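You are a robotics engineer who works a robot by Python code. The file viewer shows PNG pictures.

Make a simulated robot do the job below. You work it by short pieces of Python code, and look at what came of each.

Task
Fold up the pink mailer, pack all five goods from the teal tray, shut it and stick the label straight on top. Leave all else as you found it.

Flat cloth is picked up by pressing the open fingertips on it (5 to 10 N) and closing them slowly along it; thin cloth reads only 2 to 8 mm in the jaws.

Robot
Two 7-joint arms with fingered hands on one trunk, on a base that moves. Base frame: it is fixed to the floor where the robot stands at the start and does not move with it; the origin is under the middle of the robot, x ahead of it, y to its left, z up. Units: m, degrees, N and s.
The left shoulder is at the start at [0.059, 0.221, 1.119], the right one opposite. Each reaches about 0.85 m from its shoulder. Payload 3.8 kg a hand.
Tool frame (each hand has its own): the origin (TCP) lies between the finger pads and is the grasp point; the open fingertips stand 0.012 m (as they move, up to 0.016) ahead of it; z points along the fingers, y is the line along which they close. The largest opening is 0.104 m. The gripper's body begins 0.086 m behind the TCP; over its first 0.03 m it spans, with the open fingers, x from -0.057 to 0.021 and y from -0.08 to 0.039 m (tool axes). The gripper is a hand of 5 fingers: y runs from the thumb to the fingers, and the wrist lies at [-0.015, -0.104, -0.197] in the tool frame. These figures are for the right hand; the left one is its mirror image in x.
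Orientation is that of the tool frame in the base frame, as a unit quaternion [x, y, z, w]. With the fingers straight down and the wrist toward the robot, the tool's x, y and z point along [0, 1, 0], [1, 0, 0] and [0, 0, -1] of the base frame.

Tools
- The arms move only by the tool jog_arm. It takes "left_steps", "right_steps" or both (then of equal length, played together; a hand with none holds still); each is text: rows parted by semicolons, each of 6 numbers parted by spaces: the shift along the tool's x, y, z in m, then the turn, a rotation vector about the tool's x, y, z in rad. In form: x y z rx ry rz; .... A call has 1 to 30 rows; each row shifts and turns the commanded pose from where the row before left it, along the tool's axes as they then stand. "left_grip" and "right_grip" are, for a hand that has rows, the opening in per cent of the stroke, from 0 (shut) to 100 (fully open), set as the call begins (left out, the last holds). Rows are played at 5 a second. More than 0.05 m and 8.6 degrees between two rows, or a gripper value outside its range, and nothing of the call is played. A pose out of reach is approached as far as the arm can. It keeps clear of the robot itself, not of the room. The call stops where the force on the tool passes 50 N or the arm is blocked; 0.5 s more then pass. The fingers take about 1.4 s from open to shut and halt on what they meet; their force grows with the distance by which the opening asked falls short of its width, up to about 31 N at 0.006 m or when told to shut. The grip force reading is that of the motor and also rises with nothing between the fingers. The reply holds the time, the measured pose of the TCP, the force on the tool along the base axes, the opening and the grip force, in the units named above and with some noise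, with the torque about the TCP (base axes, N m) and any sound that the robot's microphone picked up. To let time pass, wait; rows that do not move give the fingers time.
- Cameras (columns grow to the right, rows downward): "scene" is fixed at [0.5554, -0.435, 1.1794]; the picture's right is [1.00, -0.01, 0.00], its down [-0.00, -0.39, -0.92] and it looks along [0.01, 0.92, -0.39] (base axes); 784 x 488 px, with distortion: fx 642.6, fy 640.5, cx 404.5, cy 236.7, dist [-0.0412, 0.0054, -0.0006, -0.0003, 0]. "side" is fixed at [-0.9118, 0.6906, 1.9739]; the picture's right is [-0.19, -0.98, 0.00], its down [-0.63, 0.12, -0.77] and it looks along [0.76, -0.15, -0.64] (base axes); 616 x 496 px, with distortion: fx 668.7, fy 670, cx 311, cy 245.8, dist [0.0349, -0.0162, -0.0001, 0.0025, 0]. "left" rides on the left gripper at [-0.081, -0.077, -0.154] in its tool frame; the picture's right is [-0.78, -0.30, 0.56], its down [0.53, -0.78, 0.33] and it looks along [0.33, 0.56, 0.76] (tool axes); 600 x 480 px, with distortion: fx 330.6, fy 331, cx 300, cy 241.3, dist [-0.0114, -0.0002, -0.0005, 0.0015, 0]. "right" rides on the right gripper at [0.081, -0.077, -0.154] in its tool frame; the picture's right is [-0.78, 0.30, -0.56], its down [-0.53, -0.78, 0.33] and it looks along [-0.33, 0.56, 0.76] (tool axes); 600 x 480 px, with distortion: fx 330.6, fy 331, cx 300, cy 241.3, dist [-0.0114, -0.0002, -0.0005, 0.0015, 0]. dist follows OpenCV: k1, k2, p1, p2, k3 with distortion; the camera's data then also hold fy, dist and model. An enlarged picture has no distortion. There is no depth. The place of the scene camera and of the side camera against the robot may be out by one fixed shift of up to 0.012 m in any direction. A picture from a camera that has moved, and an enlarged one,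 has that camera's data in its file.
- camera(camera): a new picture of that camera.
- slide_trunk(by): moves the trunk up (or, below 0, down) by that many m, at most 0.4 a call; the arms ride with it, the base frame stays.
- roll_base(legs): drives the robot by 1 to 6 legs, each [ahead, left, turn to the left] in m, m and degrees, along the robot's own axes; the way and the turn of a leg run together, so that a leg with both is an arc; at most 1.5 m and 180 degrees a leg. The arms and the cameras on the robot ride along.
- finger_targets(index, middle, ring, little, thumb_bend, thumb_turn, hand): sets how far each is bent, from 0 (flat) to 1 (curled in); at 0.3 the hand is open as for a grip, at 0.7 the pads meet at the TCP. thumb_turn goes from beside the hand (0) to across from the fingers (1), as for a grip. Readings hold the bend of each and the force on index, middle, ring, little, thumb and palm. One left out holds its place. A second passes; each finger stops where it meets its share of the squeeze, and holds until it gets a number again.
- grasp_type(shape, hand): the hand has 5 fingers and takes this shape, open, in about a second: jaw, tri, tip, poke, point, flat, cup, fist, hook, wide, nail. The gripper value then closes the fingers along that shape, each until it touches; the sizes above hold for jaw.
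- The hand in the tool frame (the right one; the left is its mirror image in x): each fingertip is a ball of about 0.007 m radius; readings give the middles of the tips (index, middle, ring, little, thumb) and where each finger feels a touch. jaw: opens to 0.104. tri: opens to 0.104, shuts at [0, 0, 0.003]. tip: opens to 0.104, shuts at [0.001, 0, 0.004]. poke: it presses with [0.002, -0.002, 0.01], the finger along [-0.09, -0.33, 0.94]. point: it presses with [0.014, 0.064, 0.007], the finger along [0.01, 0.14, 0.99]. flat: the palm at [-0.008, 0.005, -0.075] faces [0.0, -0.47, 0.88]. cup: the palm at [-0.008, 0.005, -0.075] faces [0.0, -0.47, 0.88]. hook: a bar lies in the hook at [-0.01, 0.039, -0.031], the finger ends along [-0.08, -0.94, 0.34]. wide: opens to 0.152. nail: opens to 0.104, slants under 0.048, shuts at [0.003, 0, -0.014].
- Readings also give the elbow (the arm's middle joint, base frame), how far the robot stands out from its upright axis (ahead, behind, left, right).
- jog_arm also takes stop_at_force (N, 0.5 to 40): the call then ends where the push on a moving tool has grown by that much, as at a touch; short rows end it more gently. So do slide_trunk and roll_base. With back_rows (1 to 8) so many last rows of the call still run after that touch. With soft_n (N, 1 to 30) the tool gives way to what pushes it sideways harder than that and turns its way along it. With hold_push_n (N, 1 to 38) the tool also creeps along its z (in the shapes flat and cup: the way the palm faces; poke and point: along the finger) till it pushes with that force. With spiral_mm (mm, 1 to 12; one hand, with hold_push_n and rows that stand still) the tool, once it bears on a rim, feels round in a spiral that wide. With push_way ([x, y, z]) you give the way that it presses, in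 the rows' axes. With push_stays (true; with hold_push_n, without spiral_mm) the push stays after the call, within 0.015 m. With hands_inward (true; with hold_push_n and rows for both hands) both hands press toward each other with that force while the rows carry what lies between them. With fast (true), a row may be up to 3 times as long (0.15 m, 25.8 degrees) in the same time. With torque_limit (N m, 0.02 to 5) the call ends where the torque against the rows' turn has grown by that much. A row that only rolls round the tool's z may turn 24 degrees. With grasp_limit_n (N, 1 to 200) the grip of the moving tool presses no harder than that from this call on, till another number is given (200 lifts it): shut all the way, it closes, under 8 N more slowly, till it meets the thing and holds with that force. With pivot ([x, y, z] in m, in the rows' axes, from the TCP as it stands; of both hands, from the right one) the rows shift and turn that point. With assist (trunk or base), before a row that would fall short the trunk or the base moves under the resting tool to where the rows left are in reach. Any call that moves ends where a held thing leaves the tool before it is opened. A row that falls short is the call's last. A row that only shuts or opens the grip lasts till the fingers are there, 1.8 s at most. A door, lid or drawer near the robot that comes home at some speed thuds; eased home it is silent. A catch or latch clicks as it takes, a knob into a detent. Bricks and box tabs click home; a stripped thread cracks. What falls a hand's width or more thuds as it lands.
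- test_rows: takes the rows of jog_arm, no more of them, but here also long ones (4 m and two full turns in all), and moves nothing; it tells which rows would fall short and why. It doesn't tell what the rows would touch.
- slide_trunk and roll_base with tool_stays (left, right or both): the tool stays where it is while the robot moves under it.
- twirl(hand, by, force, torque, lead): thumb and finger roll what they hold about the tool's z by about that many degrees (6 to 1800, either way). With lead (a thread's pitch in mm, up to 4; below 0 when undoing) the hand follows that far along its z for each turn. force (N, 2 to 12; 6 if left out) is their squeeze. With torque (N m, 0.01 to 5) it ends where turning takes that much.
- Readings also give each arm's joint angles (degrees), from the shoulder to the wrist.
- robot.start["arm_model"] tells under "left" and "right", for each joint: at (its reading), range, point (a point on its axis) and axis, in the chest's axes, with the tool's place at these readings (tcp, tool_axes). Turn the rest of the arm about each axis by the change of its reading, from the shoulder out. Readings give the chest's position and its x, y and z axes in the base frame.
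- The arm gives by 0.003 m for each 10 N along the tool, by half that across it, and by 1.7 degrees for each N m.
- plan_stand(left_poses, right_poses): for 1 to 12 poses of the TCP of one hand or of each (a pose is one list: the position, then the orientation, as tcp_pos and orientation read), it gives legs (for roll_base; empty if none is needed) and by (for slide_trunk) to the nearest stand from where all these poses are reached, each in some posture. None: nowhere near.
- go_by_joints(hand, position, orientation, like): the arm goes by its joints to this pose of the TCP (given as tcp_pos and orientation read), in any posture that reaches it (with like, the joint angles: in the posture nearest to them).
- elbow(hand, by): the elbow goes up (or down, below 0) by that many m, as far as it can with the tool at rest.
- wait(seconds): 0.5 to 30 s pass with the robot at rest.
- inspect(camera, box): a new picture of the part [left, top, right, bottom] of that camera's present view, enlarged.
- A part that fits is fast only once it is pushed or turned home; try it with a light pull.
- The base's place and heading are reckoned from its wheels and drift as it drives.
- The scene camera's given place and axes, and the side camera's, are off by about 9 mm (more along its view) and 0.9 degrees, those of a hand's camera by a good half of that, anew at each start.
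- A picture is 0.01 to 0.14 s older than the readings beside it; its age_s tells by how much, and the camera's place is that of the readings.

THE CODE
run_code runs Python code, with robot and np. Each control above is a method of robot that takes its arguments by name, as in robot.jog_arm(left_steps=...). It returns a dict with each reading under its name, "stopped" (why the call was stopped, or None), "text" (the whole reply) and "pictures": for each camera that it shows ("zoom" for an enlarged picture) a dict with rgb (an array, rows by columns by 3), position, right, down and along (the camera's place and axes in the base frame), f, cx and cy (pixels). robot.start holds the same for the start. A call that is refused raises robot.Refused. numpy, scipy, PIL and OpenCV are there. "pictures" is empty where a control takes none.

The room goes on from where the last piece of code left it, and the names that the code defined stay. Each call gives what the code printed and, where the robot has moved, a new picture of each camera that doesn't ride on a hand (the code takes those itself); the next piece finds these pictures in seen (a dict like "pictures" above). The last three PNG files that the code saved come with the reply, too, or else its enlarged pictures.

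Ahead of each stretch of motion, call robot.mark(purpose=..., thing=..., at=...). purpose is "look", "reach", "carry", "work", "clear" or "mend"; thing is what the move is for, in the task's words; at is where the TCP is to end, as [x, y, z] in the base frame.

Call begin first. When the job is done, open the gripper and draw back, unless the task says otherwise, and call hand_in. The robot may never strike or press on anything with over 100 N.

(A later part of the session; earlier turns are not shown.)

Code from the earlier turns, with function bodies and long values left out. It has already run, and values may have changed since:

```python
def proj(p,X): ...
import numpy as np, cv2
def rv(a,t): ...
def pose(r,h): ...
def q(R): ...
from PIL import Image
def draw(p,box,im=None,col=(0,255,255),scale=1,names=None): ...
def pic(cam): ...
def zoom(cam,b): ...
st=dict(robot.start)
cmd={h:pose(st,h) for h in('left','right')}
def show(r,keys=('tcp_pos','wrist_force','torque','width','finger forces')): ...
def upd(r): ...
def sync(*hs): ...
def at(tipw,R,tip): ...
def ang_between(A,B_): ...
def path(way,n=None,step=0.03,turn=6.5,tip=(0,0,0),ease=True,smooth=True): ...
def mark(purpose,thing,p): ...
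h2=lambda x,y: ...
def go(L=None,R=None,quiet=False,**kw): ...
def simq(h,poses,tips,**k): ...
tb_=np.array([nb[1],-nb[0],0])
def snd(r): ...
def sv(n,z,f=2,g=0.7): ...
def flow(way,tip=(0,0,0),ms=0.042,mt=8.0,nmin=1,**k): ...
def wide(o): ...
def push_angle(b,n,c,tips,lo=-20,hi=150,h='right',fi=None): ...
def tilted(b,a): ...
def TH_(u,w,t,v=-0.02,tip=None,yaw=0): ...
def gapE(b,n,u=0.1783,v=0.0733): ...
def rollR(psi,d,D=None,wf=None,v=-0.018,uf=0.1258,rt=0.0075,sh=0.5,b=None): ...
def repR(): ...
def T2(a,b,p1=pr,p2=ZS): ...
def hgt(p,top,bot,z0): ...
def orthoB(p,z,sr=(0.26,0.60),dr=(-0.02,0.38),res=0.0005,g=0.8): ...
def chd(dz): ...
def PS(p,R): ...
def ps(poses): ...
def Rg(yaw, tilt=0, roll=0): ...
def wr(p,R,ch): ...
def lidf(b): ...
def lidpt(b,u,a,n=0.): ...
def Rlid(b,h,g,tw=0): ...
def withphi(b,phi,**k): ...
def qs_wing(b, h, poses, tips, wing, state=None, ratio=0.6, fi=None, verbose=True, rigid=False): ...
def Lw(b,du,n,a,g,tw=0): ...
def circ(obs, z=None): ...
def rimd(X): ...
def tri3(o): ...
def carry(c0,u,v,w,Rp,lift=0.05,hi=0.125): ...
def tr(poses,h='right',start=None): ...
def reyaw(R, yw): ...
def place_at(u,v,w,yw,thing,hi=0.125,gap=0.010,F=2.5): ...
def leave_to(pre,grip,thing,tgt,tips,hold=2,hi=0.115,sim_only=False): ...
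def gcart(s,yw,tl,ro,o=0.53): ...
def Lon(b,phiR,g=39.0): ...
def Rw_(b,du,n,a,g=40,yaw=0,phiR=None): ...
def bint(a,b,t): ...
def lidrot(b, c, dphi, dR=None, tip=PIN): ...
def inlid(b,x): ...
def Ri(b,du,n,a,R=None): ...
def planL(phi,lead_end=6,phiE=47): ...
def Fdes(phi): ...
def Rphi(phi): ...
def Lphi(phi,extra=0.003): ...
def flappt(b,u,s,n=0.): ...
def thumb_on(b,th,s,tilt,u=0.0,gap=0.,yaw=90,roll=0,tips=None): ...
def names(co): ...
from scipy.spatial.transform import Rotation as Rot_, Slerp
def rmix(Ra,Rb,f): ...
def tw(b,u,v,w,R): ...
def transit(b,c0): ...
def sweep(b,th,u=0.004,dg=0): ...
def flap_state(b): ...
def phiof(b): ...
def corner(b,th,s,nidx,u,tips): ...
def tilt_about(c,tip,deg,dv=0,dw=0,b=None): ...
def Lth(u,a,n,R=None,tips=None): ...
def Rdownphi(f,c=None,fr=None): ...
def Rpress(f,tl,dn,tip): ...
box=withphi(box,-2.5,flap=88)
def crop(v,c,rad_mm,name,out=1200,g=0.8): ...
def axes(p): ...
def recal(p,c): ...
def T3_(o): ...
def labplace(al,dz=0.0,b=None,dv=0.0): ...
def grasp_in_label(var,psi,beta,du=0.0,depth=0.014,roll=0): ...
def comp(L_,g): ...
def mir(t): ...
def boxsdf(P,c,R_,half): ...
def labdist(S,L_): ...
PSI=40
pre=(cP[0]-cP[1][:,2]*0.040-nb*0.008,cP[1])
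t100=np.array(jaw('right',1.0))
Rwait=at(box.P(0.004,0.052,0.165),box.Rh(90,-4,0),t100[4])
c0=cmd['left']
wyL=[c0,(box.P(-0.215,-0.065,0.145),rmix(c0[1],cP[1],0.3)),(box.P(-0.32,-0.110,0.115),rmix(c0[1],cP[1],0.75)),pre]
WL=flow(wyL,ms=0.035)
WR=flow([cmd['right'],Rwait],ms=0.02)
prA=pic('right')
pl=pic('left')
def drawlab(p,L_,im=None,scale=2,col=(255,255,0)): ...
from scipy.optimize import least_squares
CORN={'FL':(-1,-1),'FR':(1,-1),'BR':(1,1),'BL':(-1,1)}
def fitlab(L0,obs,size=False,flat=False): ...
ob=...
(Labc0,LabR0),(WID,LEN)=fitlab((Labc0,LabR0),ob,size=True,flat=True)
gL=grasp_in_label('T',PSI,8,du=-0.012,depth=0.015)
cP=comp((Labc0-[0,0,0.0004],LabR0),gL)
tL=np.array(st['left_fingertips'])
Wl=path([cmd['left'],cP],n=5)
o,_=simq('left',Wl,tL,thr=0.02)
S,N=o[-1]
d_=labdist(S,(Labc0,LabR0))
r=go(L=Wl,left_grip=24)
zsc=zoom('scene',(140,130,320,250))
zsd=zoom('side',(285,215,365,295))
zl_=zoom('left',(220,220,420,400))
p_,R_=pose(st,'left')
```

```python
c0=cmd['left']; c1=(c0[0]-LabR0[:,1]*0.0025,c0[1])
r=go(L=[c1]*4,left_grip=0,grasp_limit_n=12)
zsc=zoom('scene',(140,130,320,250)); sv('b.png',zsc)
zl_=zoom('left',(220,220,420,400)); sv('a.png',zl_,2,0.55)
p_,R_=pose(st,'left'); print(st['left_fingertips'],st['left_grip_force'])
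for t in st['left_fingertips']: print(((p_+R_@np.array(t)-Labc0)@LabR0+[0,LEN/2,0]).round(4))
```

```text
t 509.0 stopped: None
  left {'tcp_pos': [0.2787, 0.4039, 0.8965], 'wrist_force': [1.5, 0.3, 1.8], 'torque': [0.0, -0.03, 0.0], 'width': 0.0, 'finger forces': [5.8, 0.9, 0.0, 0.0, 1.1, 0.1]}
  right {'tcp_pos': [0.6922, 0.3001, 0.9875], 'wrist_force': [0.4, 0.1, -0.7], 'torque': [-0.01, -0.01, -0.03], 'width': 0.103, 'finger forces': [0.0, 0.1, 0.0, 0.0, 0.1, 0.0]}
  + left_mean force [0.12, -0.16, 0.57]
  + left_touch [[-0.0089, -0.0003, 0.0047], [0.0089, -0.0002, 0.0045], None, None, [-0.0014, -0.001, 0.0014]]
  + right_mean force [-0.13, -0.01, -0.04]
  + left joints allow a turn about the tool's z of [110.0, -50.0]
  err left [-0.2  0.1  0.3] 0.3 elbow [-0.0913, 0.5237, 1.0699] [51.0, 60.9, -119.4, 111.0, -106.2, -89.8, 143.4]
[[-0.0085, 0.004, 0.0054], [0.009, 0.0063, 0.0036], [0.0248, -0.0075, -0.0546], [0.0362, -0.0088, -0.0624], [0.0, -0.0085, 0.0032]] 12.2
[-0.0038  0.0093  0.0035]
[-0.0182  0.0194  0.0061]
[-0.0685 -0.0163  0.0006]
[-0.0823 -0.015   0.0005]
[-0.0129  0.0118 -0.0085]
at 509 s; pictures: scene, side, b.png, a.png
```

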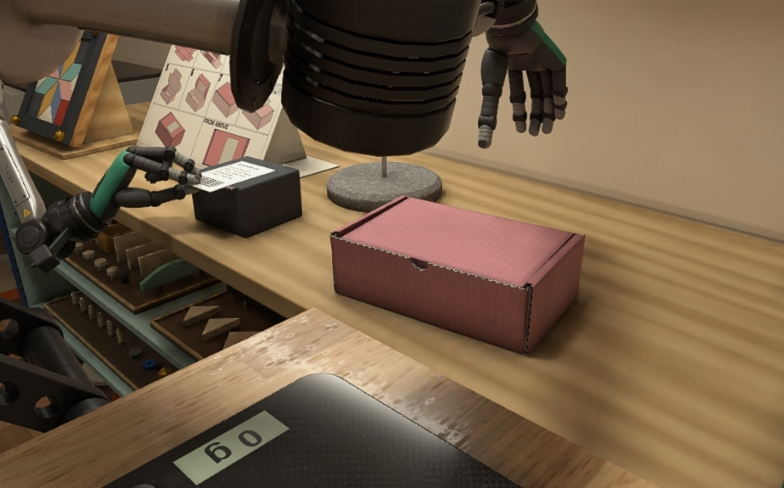

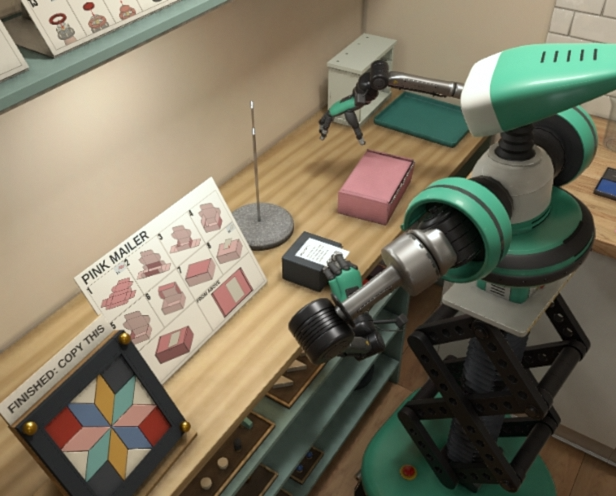

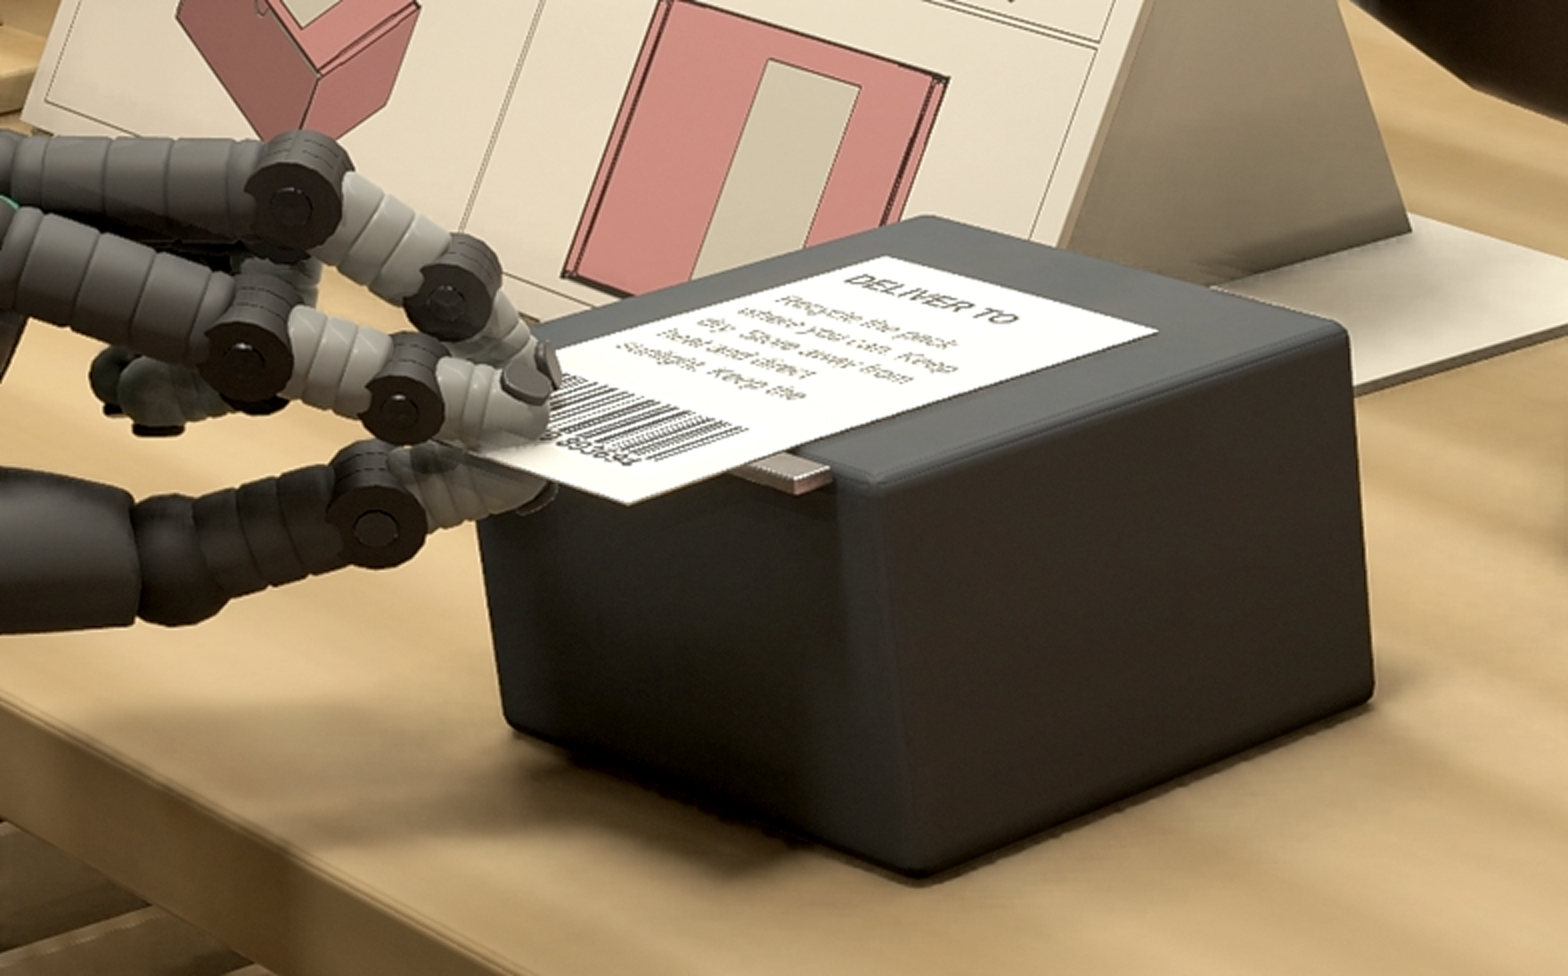

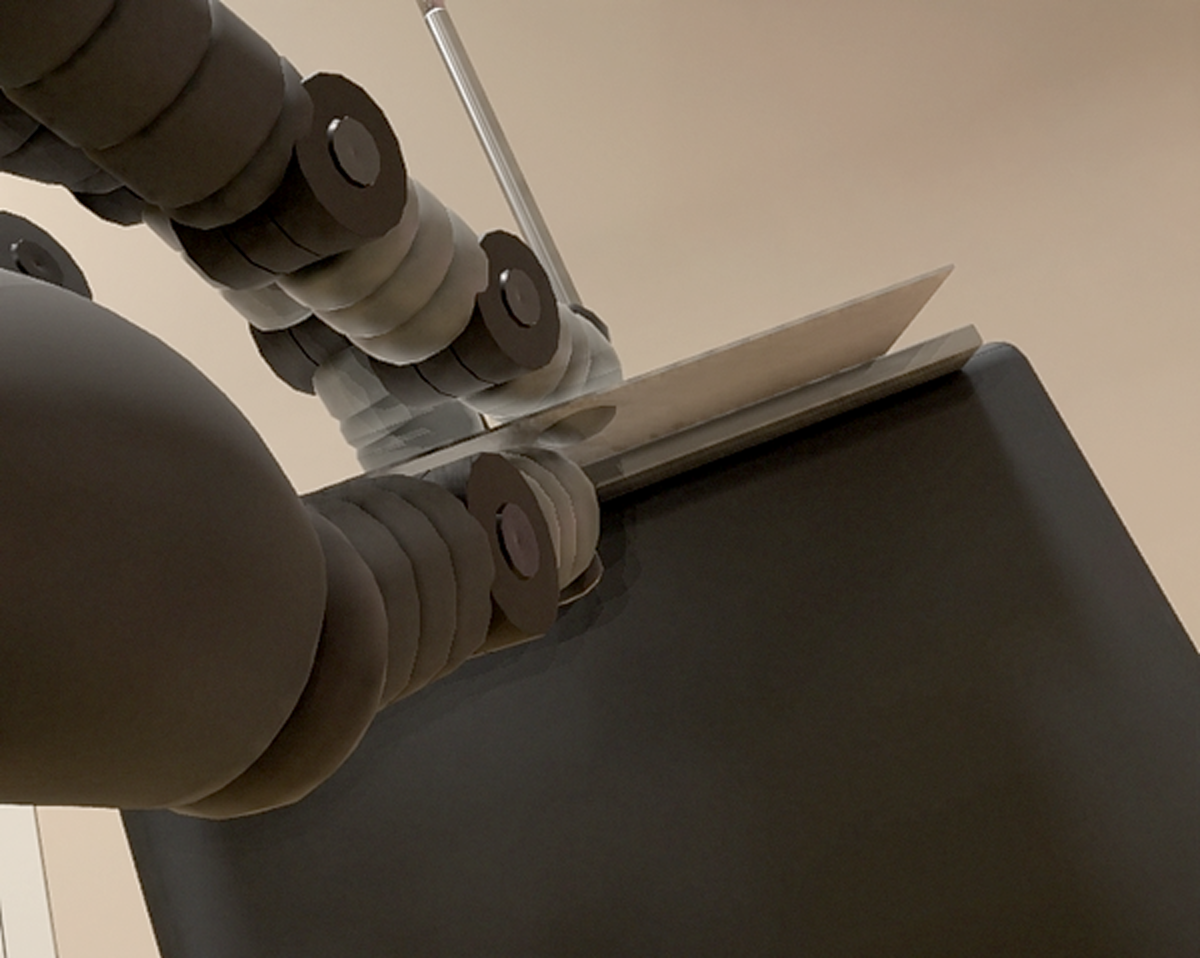

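```python
for i in range(3):
    r=robot.camera(camera='left'); print({k:r[k] for k in r if k in('t','left_finger forces','left_wrist_force','left_fingertips','left_touch','left_grip_force')})
print(r.keys())
```

```text
{}
{}
{}
dict_keys(['stopped', 'text', 'taken', 'pictures'])
at 509 s; pictures: none, as the robot has not moved
```

```python
cG=cmd['left']; el=LabR0[:,1]; up=np.array([0,0,1.])
mark('carry','label',comp(labplace(30),gL)[0])
Wl=[(cG[0]-el*a+up*b,cG[1]) for a,b in[(0.003,0.002),(0.007,0.006),(0.011,0.012),(0.014,0.020)]]
r=go(L=Wl,stop_at_force=6); snd(r)
zsc=zoom('scene',(140,130,320,250)); sv('b.png',zsc)
zl_=zoom('left',(220,220,420,400)); sv('a.png',zl_,2,0.55)
zsd=zoom('side',(285,215,365,295)); sv('c.png',zsd)
print(st['left_fingertips'],st['left_grip_force'])
```

```text
t 510.5 stopped: None
  left {'tcp_pos': [0.2712, 0.3938, 0.9161], 'wrist_force': [0.2, -0.3, 0.1], 'torque': [0.01, -0.02, 0.0], 'width': 0.0, 'finger forces': [5.4, 4.6, 0.0, 0.1, 11.8, 0.0]}
  right {'tcp_pos': [0.6921, 0.3003, 0.9874], 'wrist_force': [0.1, 0.3, 0.4], 'torque': [-0.01, -0.01, 0.0], 'width': 0.103, 'finger forces': [0.0, 0.0, 0.0, 0.0, 0.0, 0.0]}
  + left_touch [[-0.0066, -0.0005, 0.0023], [0.007, 0.0002, 0.0064], None, None, [-0.0007, 0.0011, 0.0033]]
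  + left joints allow a turn about the tool's z of [110.0, -60.0]
  err left [ 1.1  0.9 -0.1] 0.2 elbow [-0.1014, 0.5253, 1.0796] [51.2, 64.1, -119.8, 116.8, -107.6, -88.5, 140.7]
[[-0.0079, 0.0037, 0.0041], [0.0093, 0.0046, 0.0033], [0.0255, -0.0063, -0.0659], [0.0373, -0.006, -0.07], [-0.0001, -0.0044, 0.0021]] 11.6
at 511 s; pictures: scene, side, b.png, a.png, c.png
```

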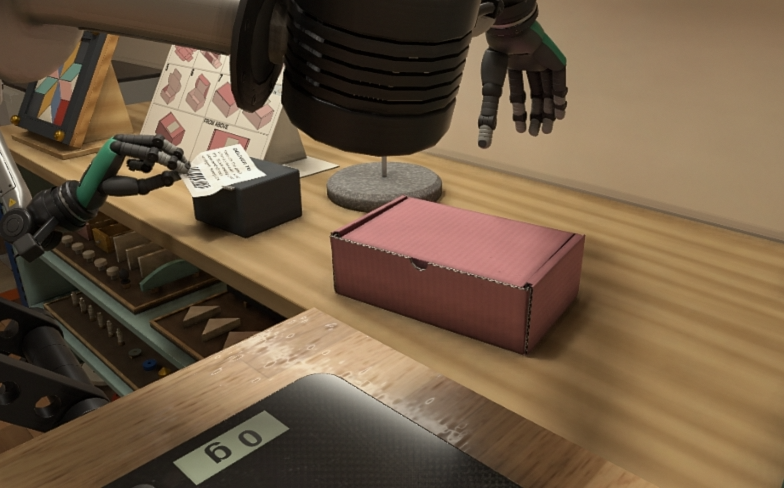

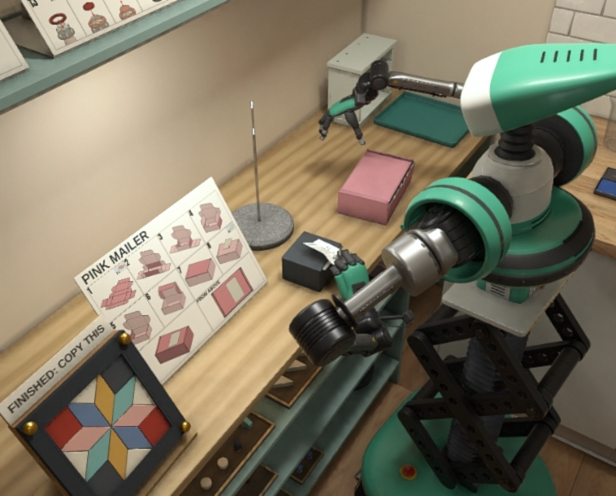

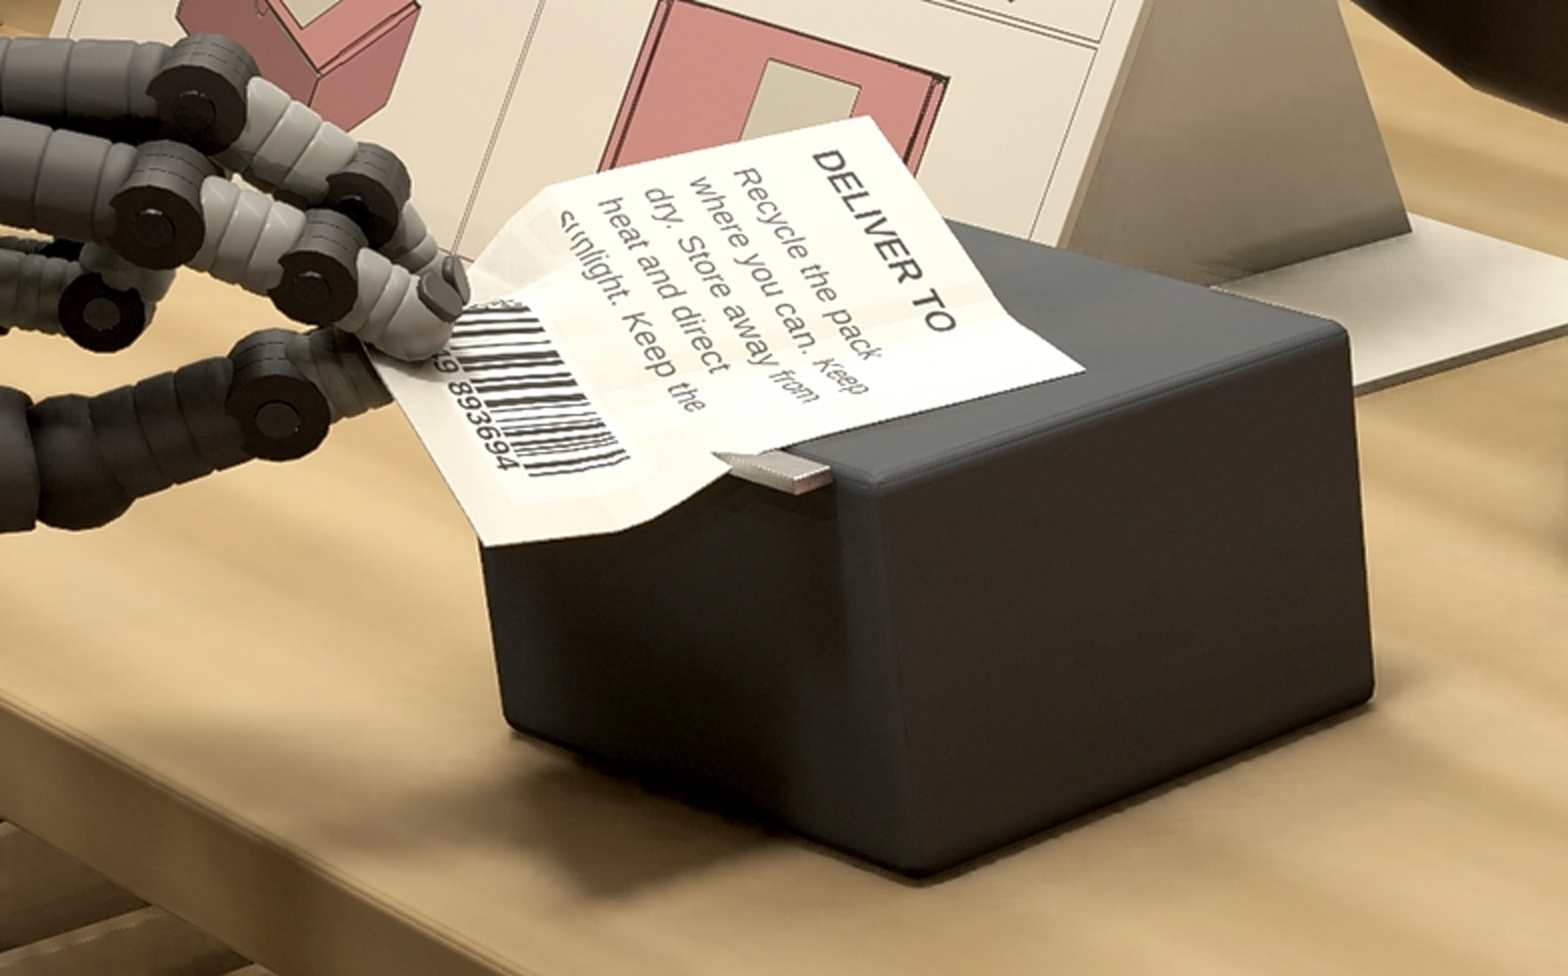

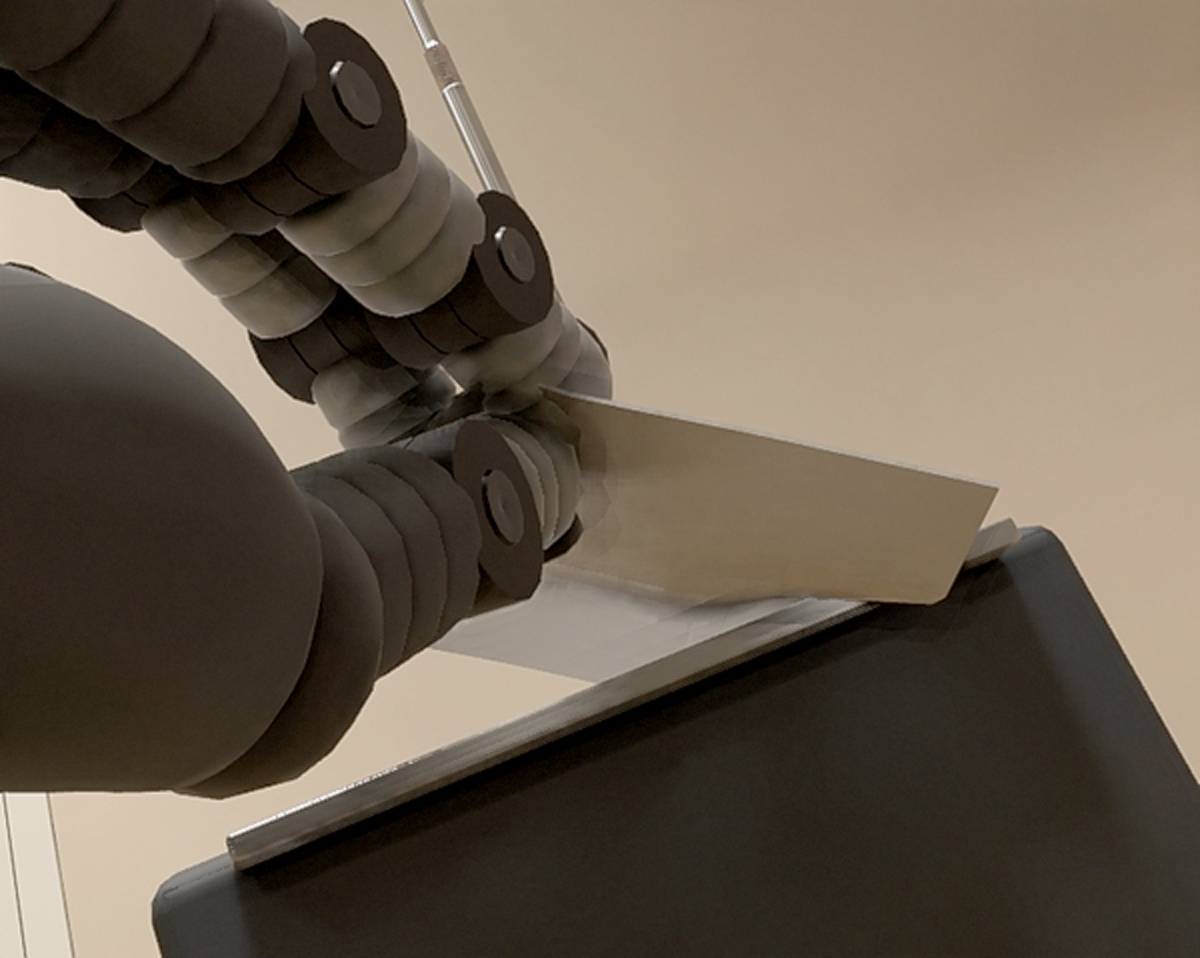

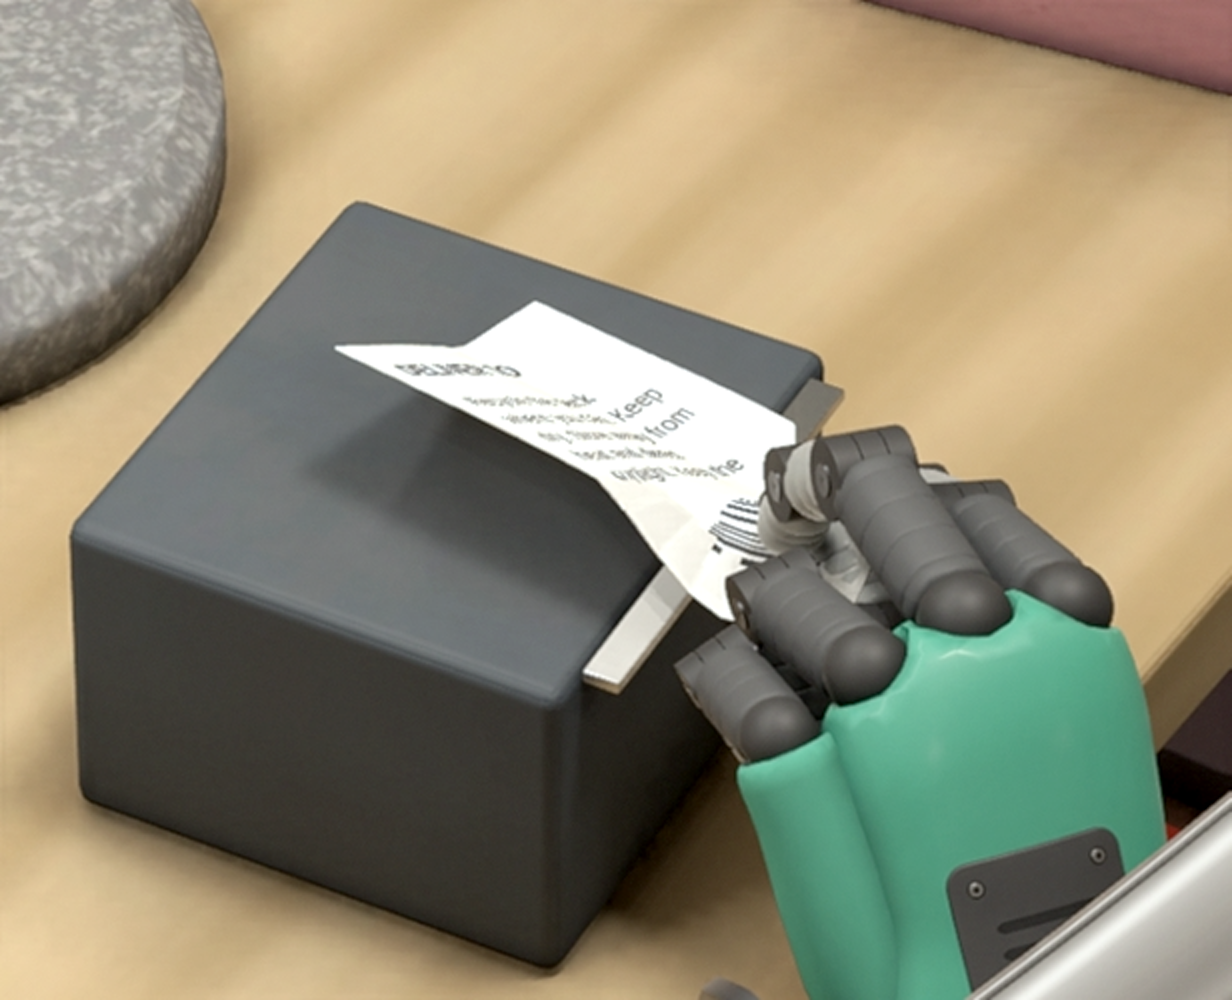

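```python
sync('left'); c0=cmd['left']; PT=np.array([0,0,0.003])
x0=c0[0]+c0[1]@PT
c1=at(x0-el*0.008+up*0.020,c0[1]@rv([0,0,1.],np.radians(-10)),PT); c2=at(x0-el*0.006+up*0.040+tb_*0.015,c0[1]@rv([0,0,1.],np.radians(-28)),PT)
Wl=flow([c0,c1,c2],tip=PT,ms=0.014,mt=6)
tL=np.array(st['left_fingertips']); _=simq('left',Wl,tL,thr=0.015); print(len(Wl),tr(Wl,'left'))
r=go(L=Wl)
zsc=zoom('scene',(140,105,320,225)); sv('b.png',zsc)
zl_=zoom('left',(200,200,450,420)); sv('a.png',zl_,2,0.55)
zsd=zoom('side',(295,205,375,285)); sv('c.png',zsd)
print(st['left_fingertips'],st['left_grip_force'])
```

```text
5   ('q', [48.0, 60.0, -116.0, 128.0, -94.0, -95.0, 149.0], 'elb', [-0.77, -0.14, 0.24])
6 OK
t 512.2 stopped: None
  left {'tcp_pos': [0.2776, 0.3784, 0.9562], 'wrist_force': [0.9, -0.9, 0.2], 'torque': [-0.01, -0.01, 0.0], 'width': 0.0, 'finger forces': [5.4, 4.5, 0.1, 0.1, 11.9, 0.0]}
  right {'tcp_pos': [0.6922, 0.3003, 0.9874], 'wrist_force': [1.3, -0.9, 0.1], 'torque': [-0.02, 0.01, 0.02], 'width': 0.103, 'finger forces': [0.0, 0.0, 0.1, 0.1, 0.1, 0.0]}
  + left_touch [[-0.0068, -0.0005, 0.0021], [0.007, -0.0002, 0.0055], None, None, [-0.0004, 0.0012, 0.0028]]
  + left joints allow a turn about the tool's z of [130.0, -40.0]
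  err left [-1.  -0.7  0.1] 0.3 elbow [-0.0939, 0.5195, 1.066] [48.5, 60.5, -117.4, 127.8, -94.0, -96.0, 149.1]
[[-0.0079, 0.0037, 0.0041], [0.0093, 0.0046, 0.0033], [0.025, -0.0043, -0.0663], [0.0373, -0.006, -0.07], [-0.0001, -0.0044, 0.0021]] 12.1
at 512 s; pictures: scene, side, b.png, a.png, c.png
```

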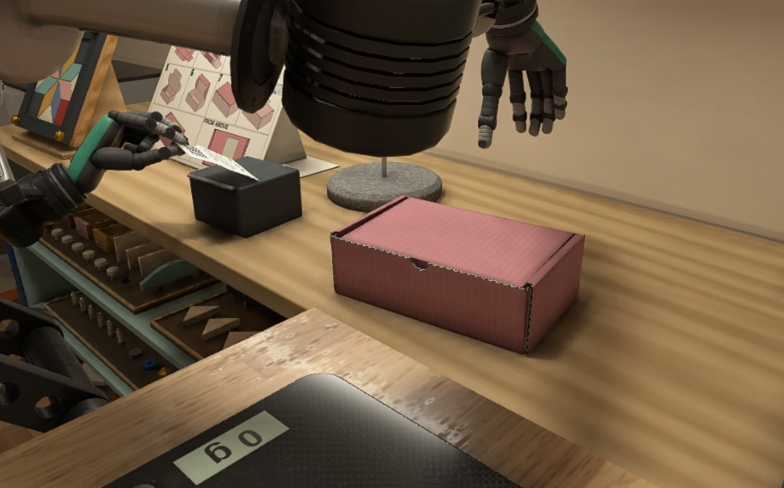

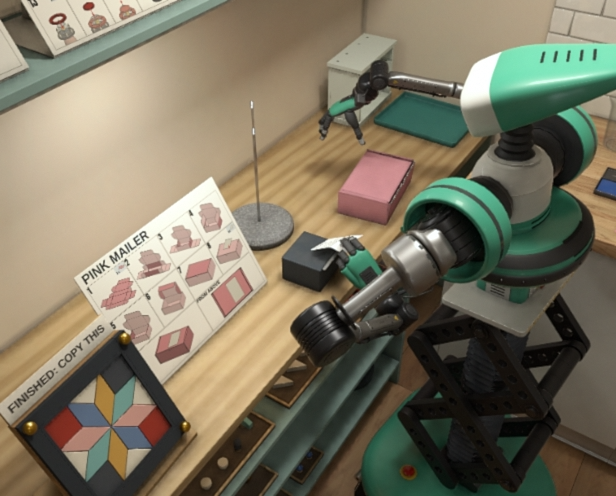

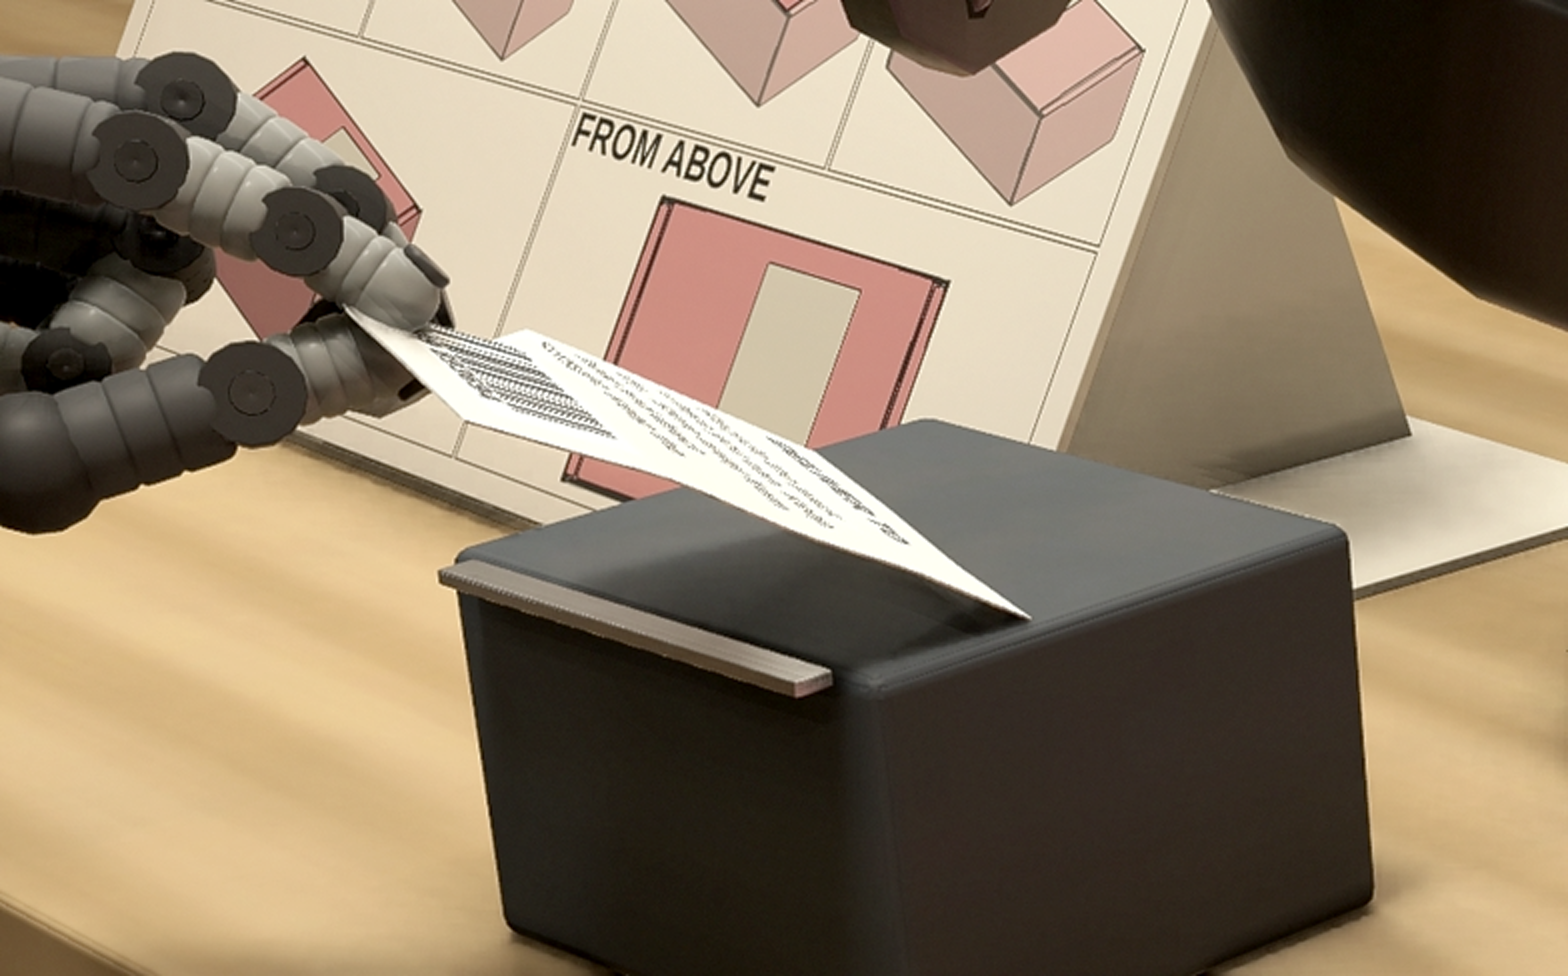

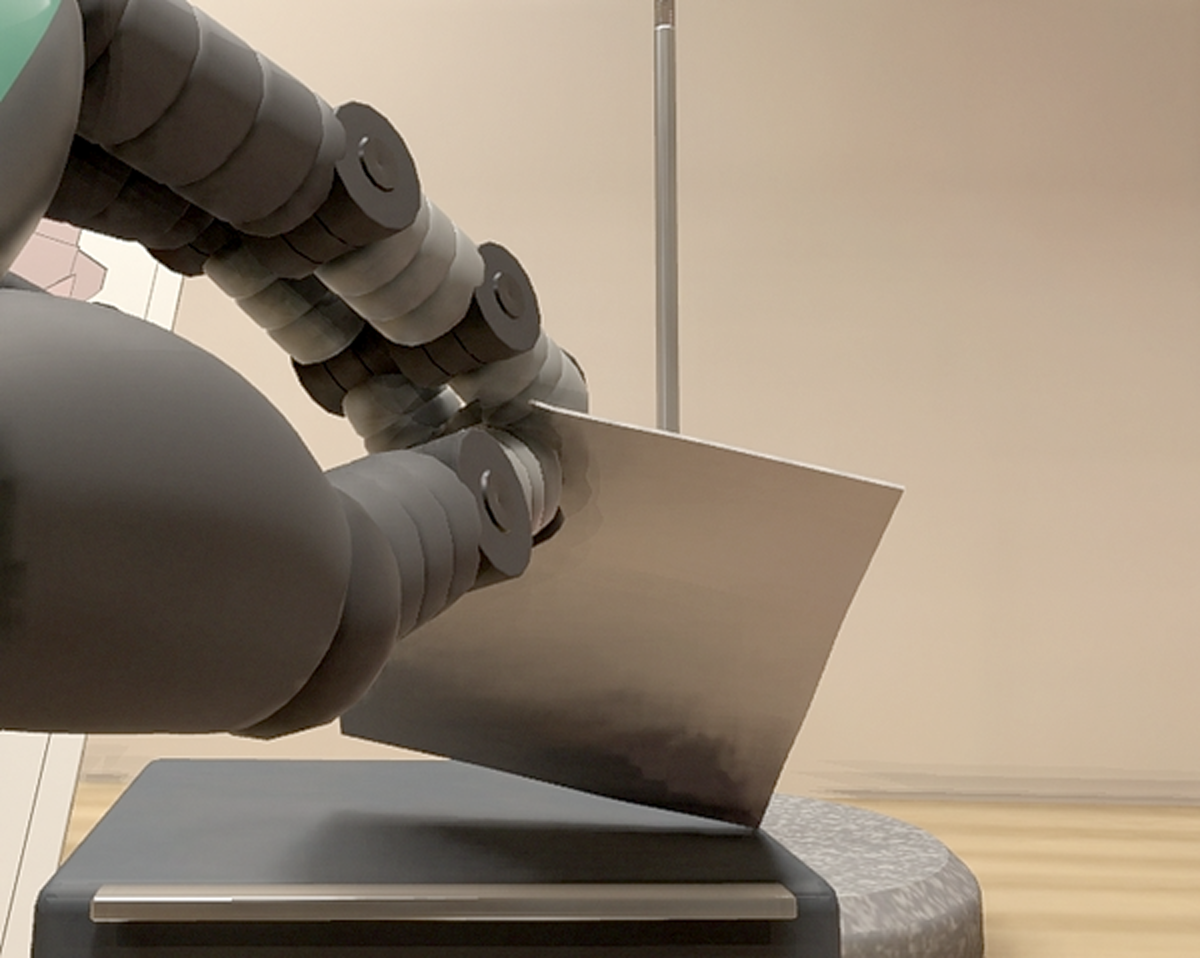

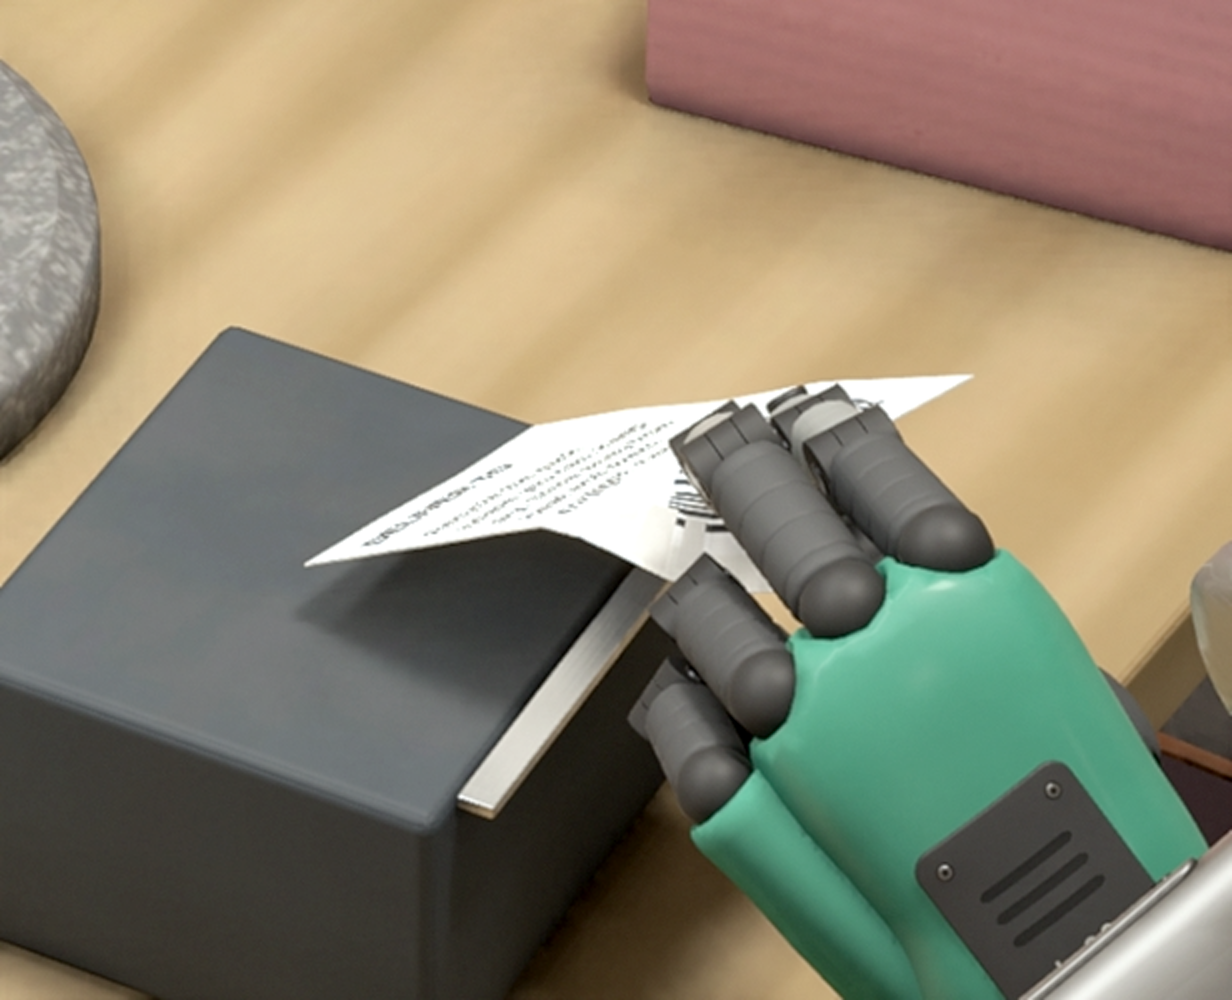

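```python
p_,R_=pose(st,'left')
def T3r(o):
    X=T3_(o); return X,[round(float(np.linalg.norm(np.array(proj(p,X)).ravel()-np.array(xy))*((X-p['position'])@p['along'])/p['f']*1000),1) for p,xy in o]
P_={}
for k,o in dict(BR=[(zsc,h2(1030,618)),(zl_,h2(757,827)),(zsd,h2(530,427))],BL=[(zl_,h2(342,733)),(zsd,h2(305,565))],FR=[(zsc,h2(463,420)),(zl_,h2(905,488)),(zsd,h2(973,376))],K=[(zsc,h2(527,330)),(zsd,h2(543,528))]).items():
    X,e_=T3r(o); P_[k]=X; print(k,'disp frame',((X-Labc0)@LabR0).round(4),'tool',((X-p_)@R_).round(4),e_)
print(np.linalg.norm(P_['BR']-P_['BL']),np.linalg.norm(P_['BR']-P_['FR']),np.linalg.norm(P_['K']-P_['BL']))
def frame_from(P_):
    w_=P_['BR']-P_['BL']; l_=P_['BR']-P_['FR']; w_/=np.linalg.norm(w_); l_/=np.linalg.norm(l_); print('corner angle',np.degrees(np.arccos(w_@l_)).round(1))
    n_=np.cross(w_,l_); n_/=np.linalg.norm(n_); l2=np.cross(n_,w_); return np.array([w_,l2,n_]).T
Rl=frame_from(P_); print((LabR0.T@Rl).round(2)); print('in tool',(R_.T@Rl).round(2))
print('pinch in label frame rel. far-edge middle',((p_+R_@PT-(P_['BR']+P_['BL'])/2)@Rl).round(4),'K',((P_['K']-(P_['BR']+P_['BL'])/2)@Rl).round(4))
```

```text
BR disp frame [0.0561 0.0125 0.    ] tool [ 0.0297 -0.0368  0.1039] [0.9, 0.4, 0.7]
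BL disp frame [-0.0167  0.0252  0.0124] tool [ 0.0829 -0.0005  0.0656] [0.6, 0.5]
FR disp frame [ 0.0477 -0.0862  0.0563] tool [-0.0416 -0.0237  0.0159] [1.2, 0.8, 0.8]
K disp frame [-0.021  -0.0277  0.0467] tool [0.0426 0.0101 0.018 ] [1.3, 1.3]
0.07493536046900783 0.11393853492377382 0.06326040600026543
corner angle 89.6
[[ 0.97  0.07  0.23]
 [-0.17  0.87  0.47]
 [-0.17 -0.49  0.85]]
in tool [[-0.71  0.63 -0.32]
 [-0.48 -0.11  0.87]
 [ 0.51  0.77  0.38]]
pinch in label frame rel. far-edge middle [-0.0108 -0.1004  0.0025] K [-0.0383 -0.0632  0.0035]
at 512 s; pictures: none, as the robot has not moved
```

```python
def setgrip(P_,p_,R_):
    Rl=frame_from(P_); m=(P_['BR']+P_['BL'])/2; return ((p_-m)@Rl, Rl.T@R_)
gH=setgrip(P_,p_,R_)
zb1=zoom('scene',(320,180,600,370)); zb2=zoom('side',(330,140,425,230)); prB=pic('right')
Image.fromarray(draw(zb1,box,scale=2)).save('a.png');Image.fromarray(draw(zb2,box,scale=2)).save('b.png');Image.fromarray(draw(prA,box,scale=2)).save('c.png')
def farpose(al,dz=0.,du=0.,da=0.,yaw=0.,b=None):
    b=b or box; U_,A_,N_=lidf(b); Rl=rv(N_,np.radians(yaw))@rv(U_,np.radians(-al))@np.array([U_,-A_,N_]).T
    return lidpt(b,du,0.0125+da,0.002+dz),Rl
tL=np.array(st['left_fingertips'])
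for al in(20,25,30):
    cQ=comp(farpose(al),gH); print(al,box.inv(cQ[0]).round(3),'turn',round(ang_between(cQ[1],R_)))
    W2=flow([cmd['left'],(box.P(-0.3,-0.06,0.16),cQ[1]),(cQ[0]+[0,0,0.03],cQ[1]),cQ]); _,q2=simq('left',W2,tL,verbose=False); simq('left',[cQ],tL,q0=q2,box=box,thr=0.04)
```

```text
corner angle 89.6
20 [[-0.012 -0.039  0.109]] turn 21
   0 IKERR 40 cam/counter:-23 little/F:-4 thumb/F:-4 palm/F:-3 little/lid:0 little/flap:3 thumb/lid:3 thumb/flap:4 ring/F:4 wrist/bench:5 palm/flap:7 palm/lid:7 ring/lid:8 palm/iL:10 ring/flap:11 palm/eFL:11 palm/sL:12 palm/bench:14 little/iL:14 little/sL:15 palm/oL:15 palm/wL:17 little/eFL:18 little/oL:20 wrist/counter:20 little/wL:22 middle/lid:29 ring/sL:33 ring/iL:33 ring/eFL:36 index/lid:37 ring/oL:38 middle/F:39 ('q', [33.0, -21.0, -82.0, 40.0, -103.0, -92.0, 149.0], 'elb', [-0.4, -0.21, 0.15])
25 [[-0.012 -0.036  0.117]] turn 19
   0 IKERR 33 cam/counter:-23 palm/F:3 thumb/F:7 little/F:8 little/lid:11 thumb/lid:12 little/flap:14 palm/flap:14 thumb/flap:15 palm/lid:15 palm/iL:16 palm/sL:16 ring/F:16 palm/eFL:18 ring/lid:19 wrist/counter:19 palm/oL:21 little/sL:22 little/iL:22 ring/flap:22 wrist/bench:23 palm/wL:24 little/eFL:28 little/oL:28 palm/bench:31 little/wL:31 middle/lid:37 ('q', [42.0, -21.0, -98.0, 44.0, -79.0, -98.0, 147.0], 'elb', [-0.41, -0.22, 0.14])
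30 [[-0.012 -0.032  0.125]] turn 18
   0 IKERR 26 cam/counter:0 palm/F:12 thumb/F:19 wrist/counter:19 little/F:20 little/lid:22 palm/lid:23 thumb/lid:23 palm/flap:23 palm/sL:23 palm/iL:23 palm/eFL:25 little/flap:25 thumb/flap:26 palm/oL:27 ring/F:28 ring/lid:30 little/sL:31 little/iL:32 palm/wL:32 ring/flap:33 little/oL:37 little/eFL:38 little/wL:40 ('q', [43.0, -21.0, -97.0, 48.0, -74.0, -98.0, 145.0], 'elb', [-0.41, -0.22, 0.14])
at 512 s; pictures: a.png, b.png, c.png
```

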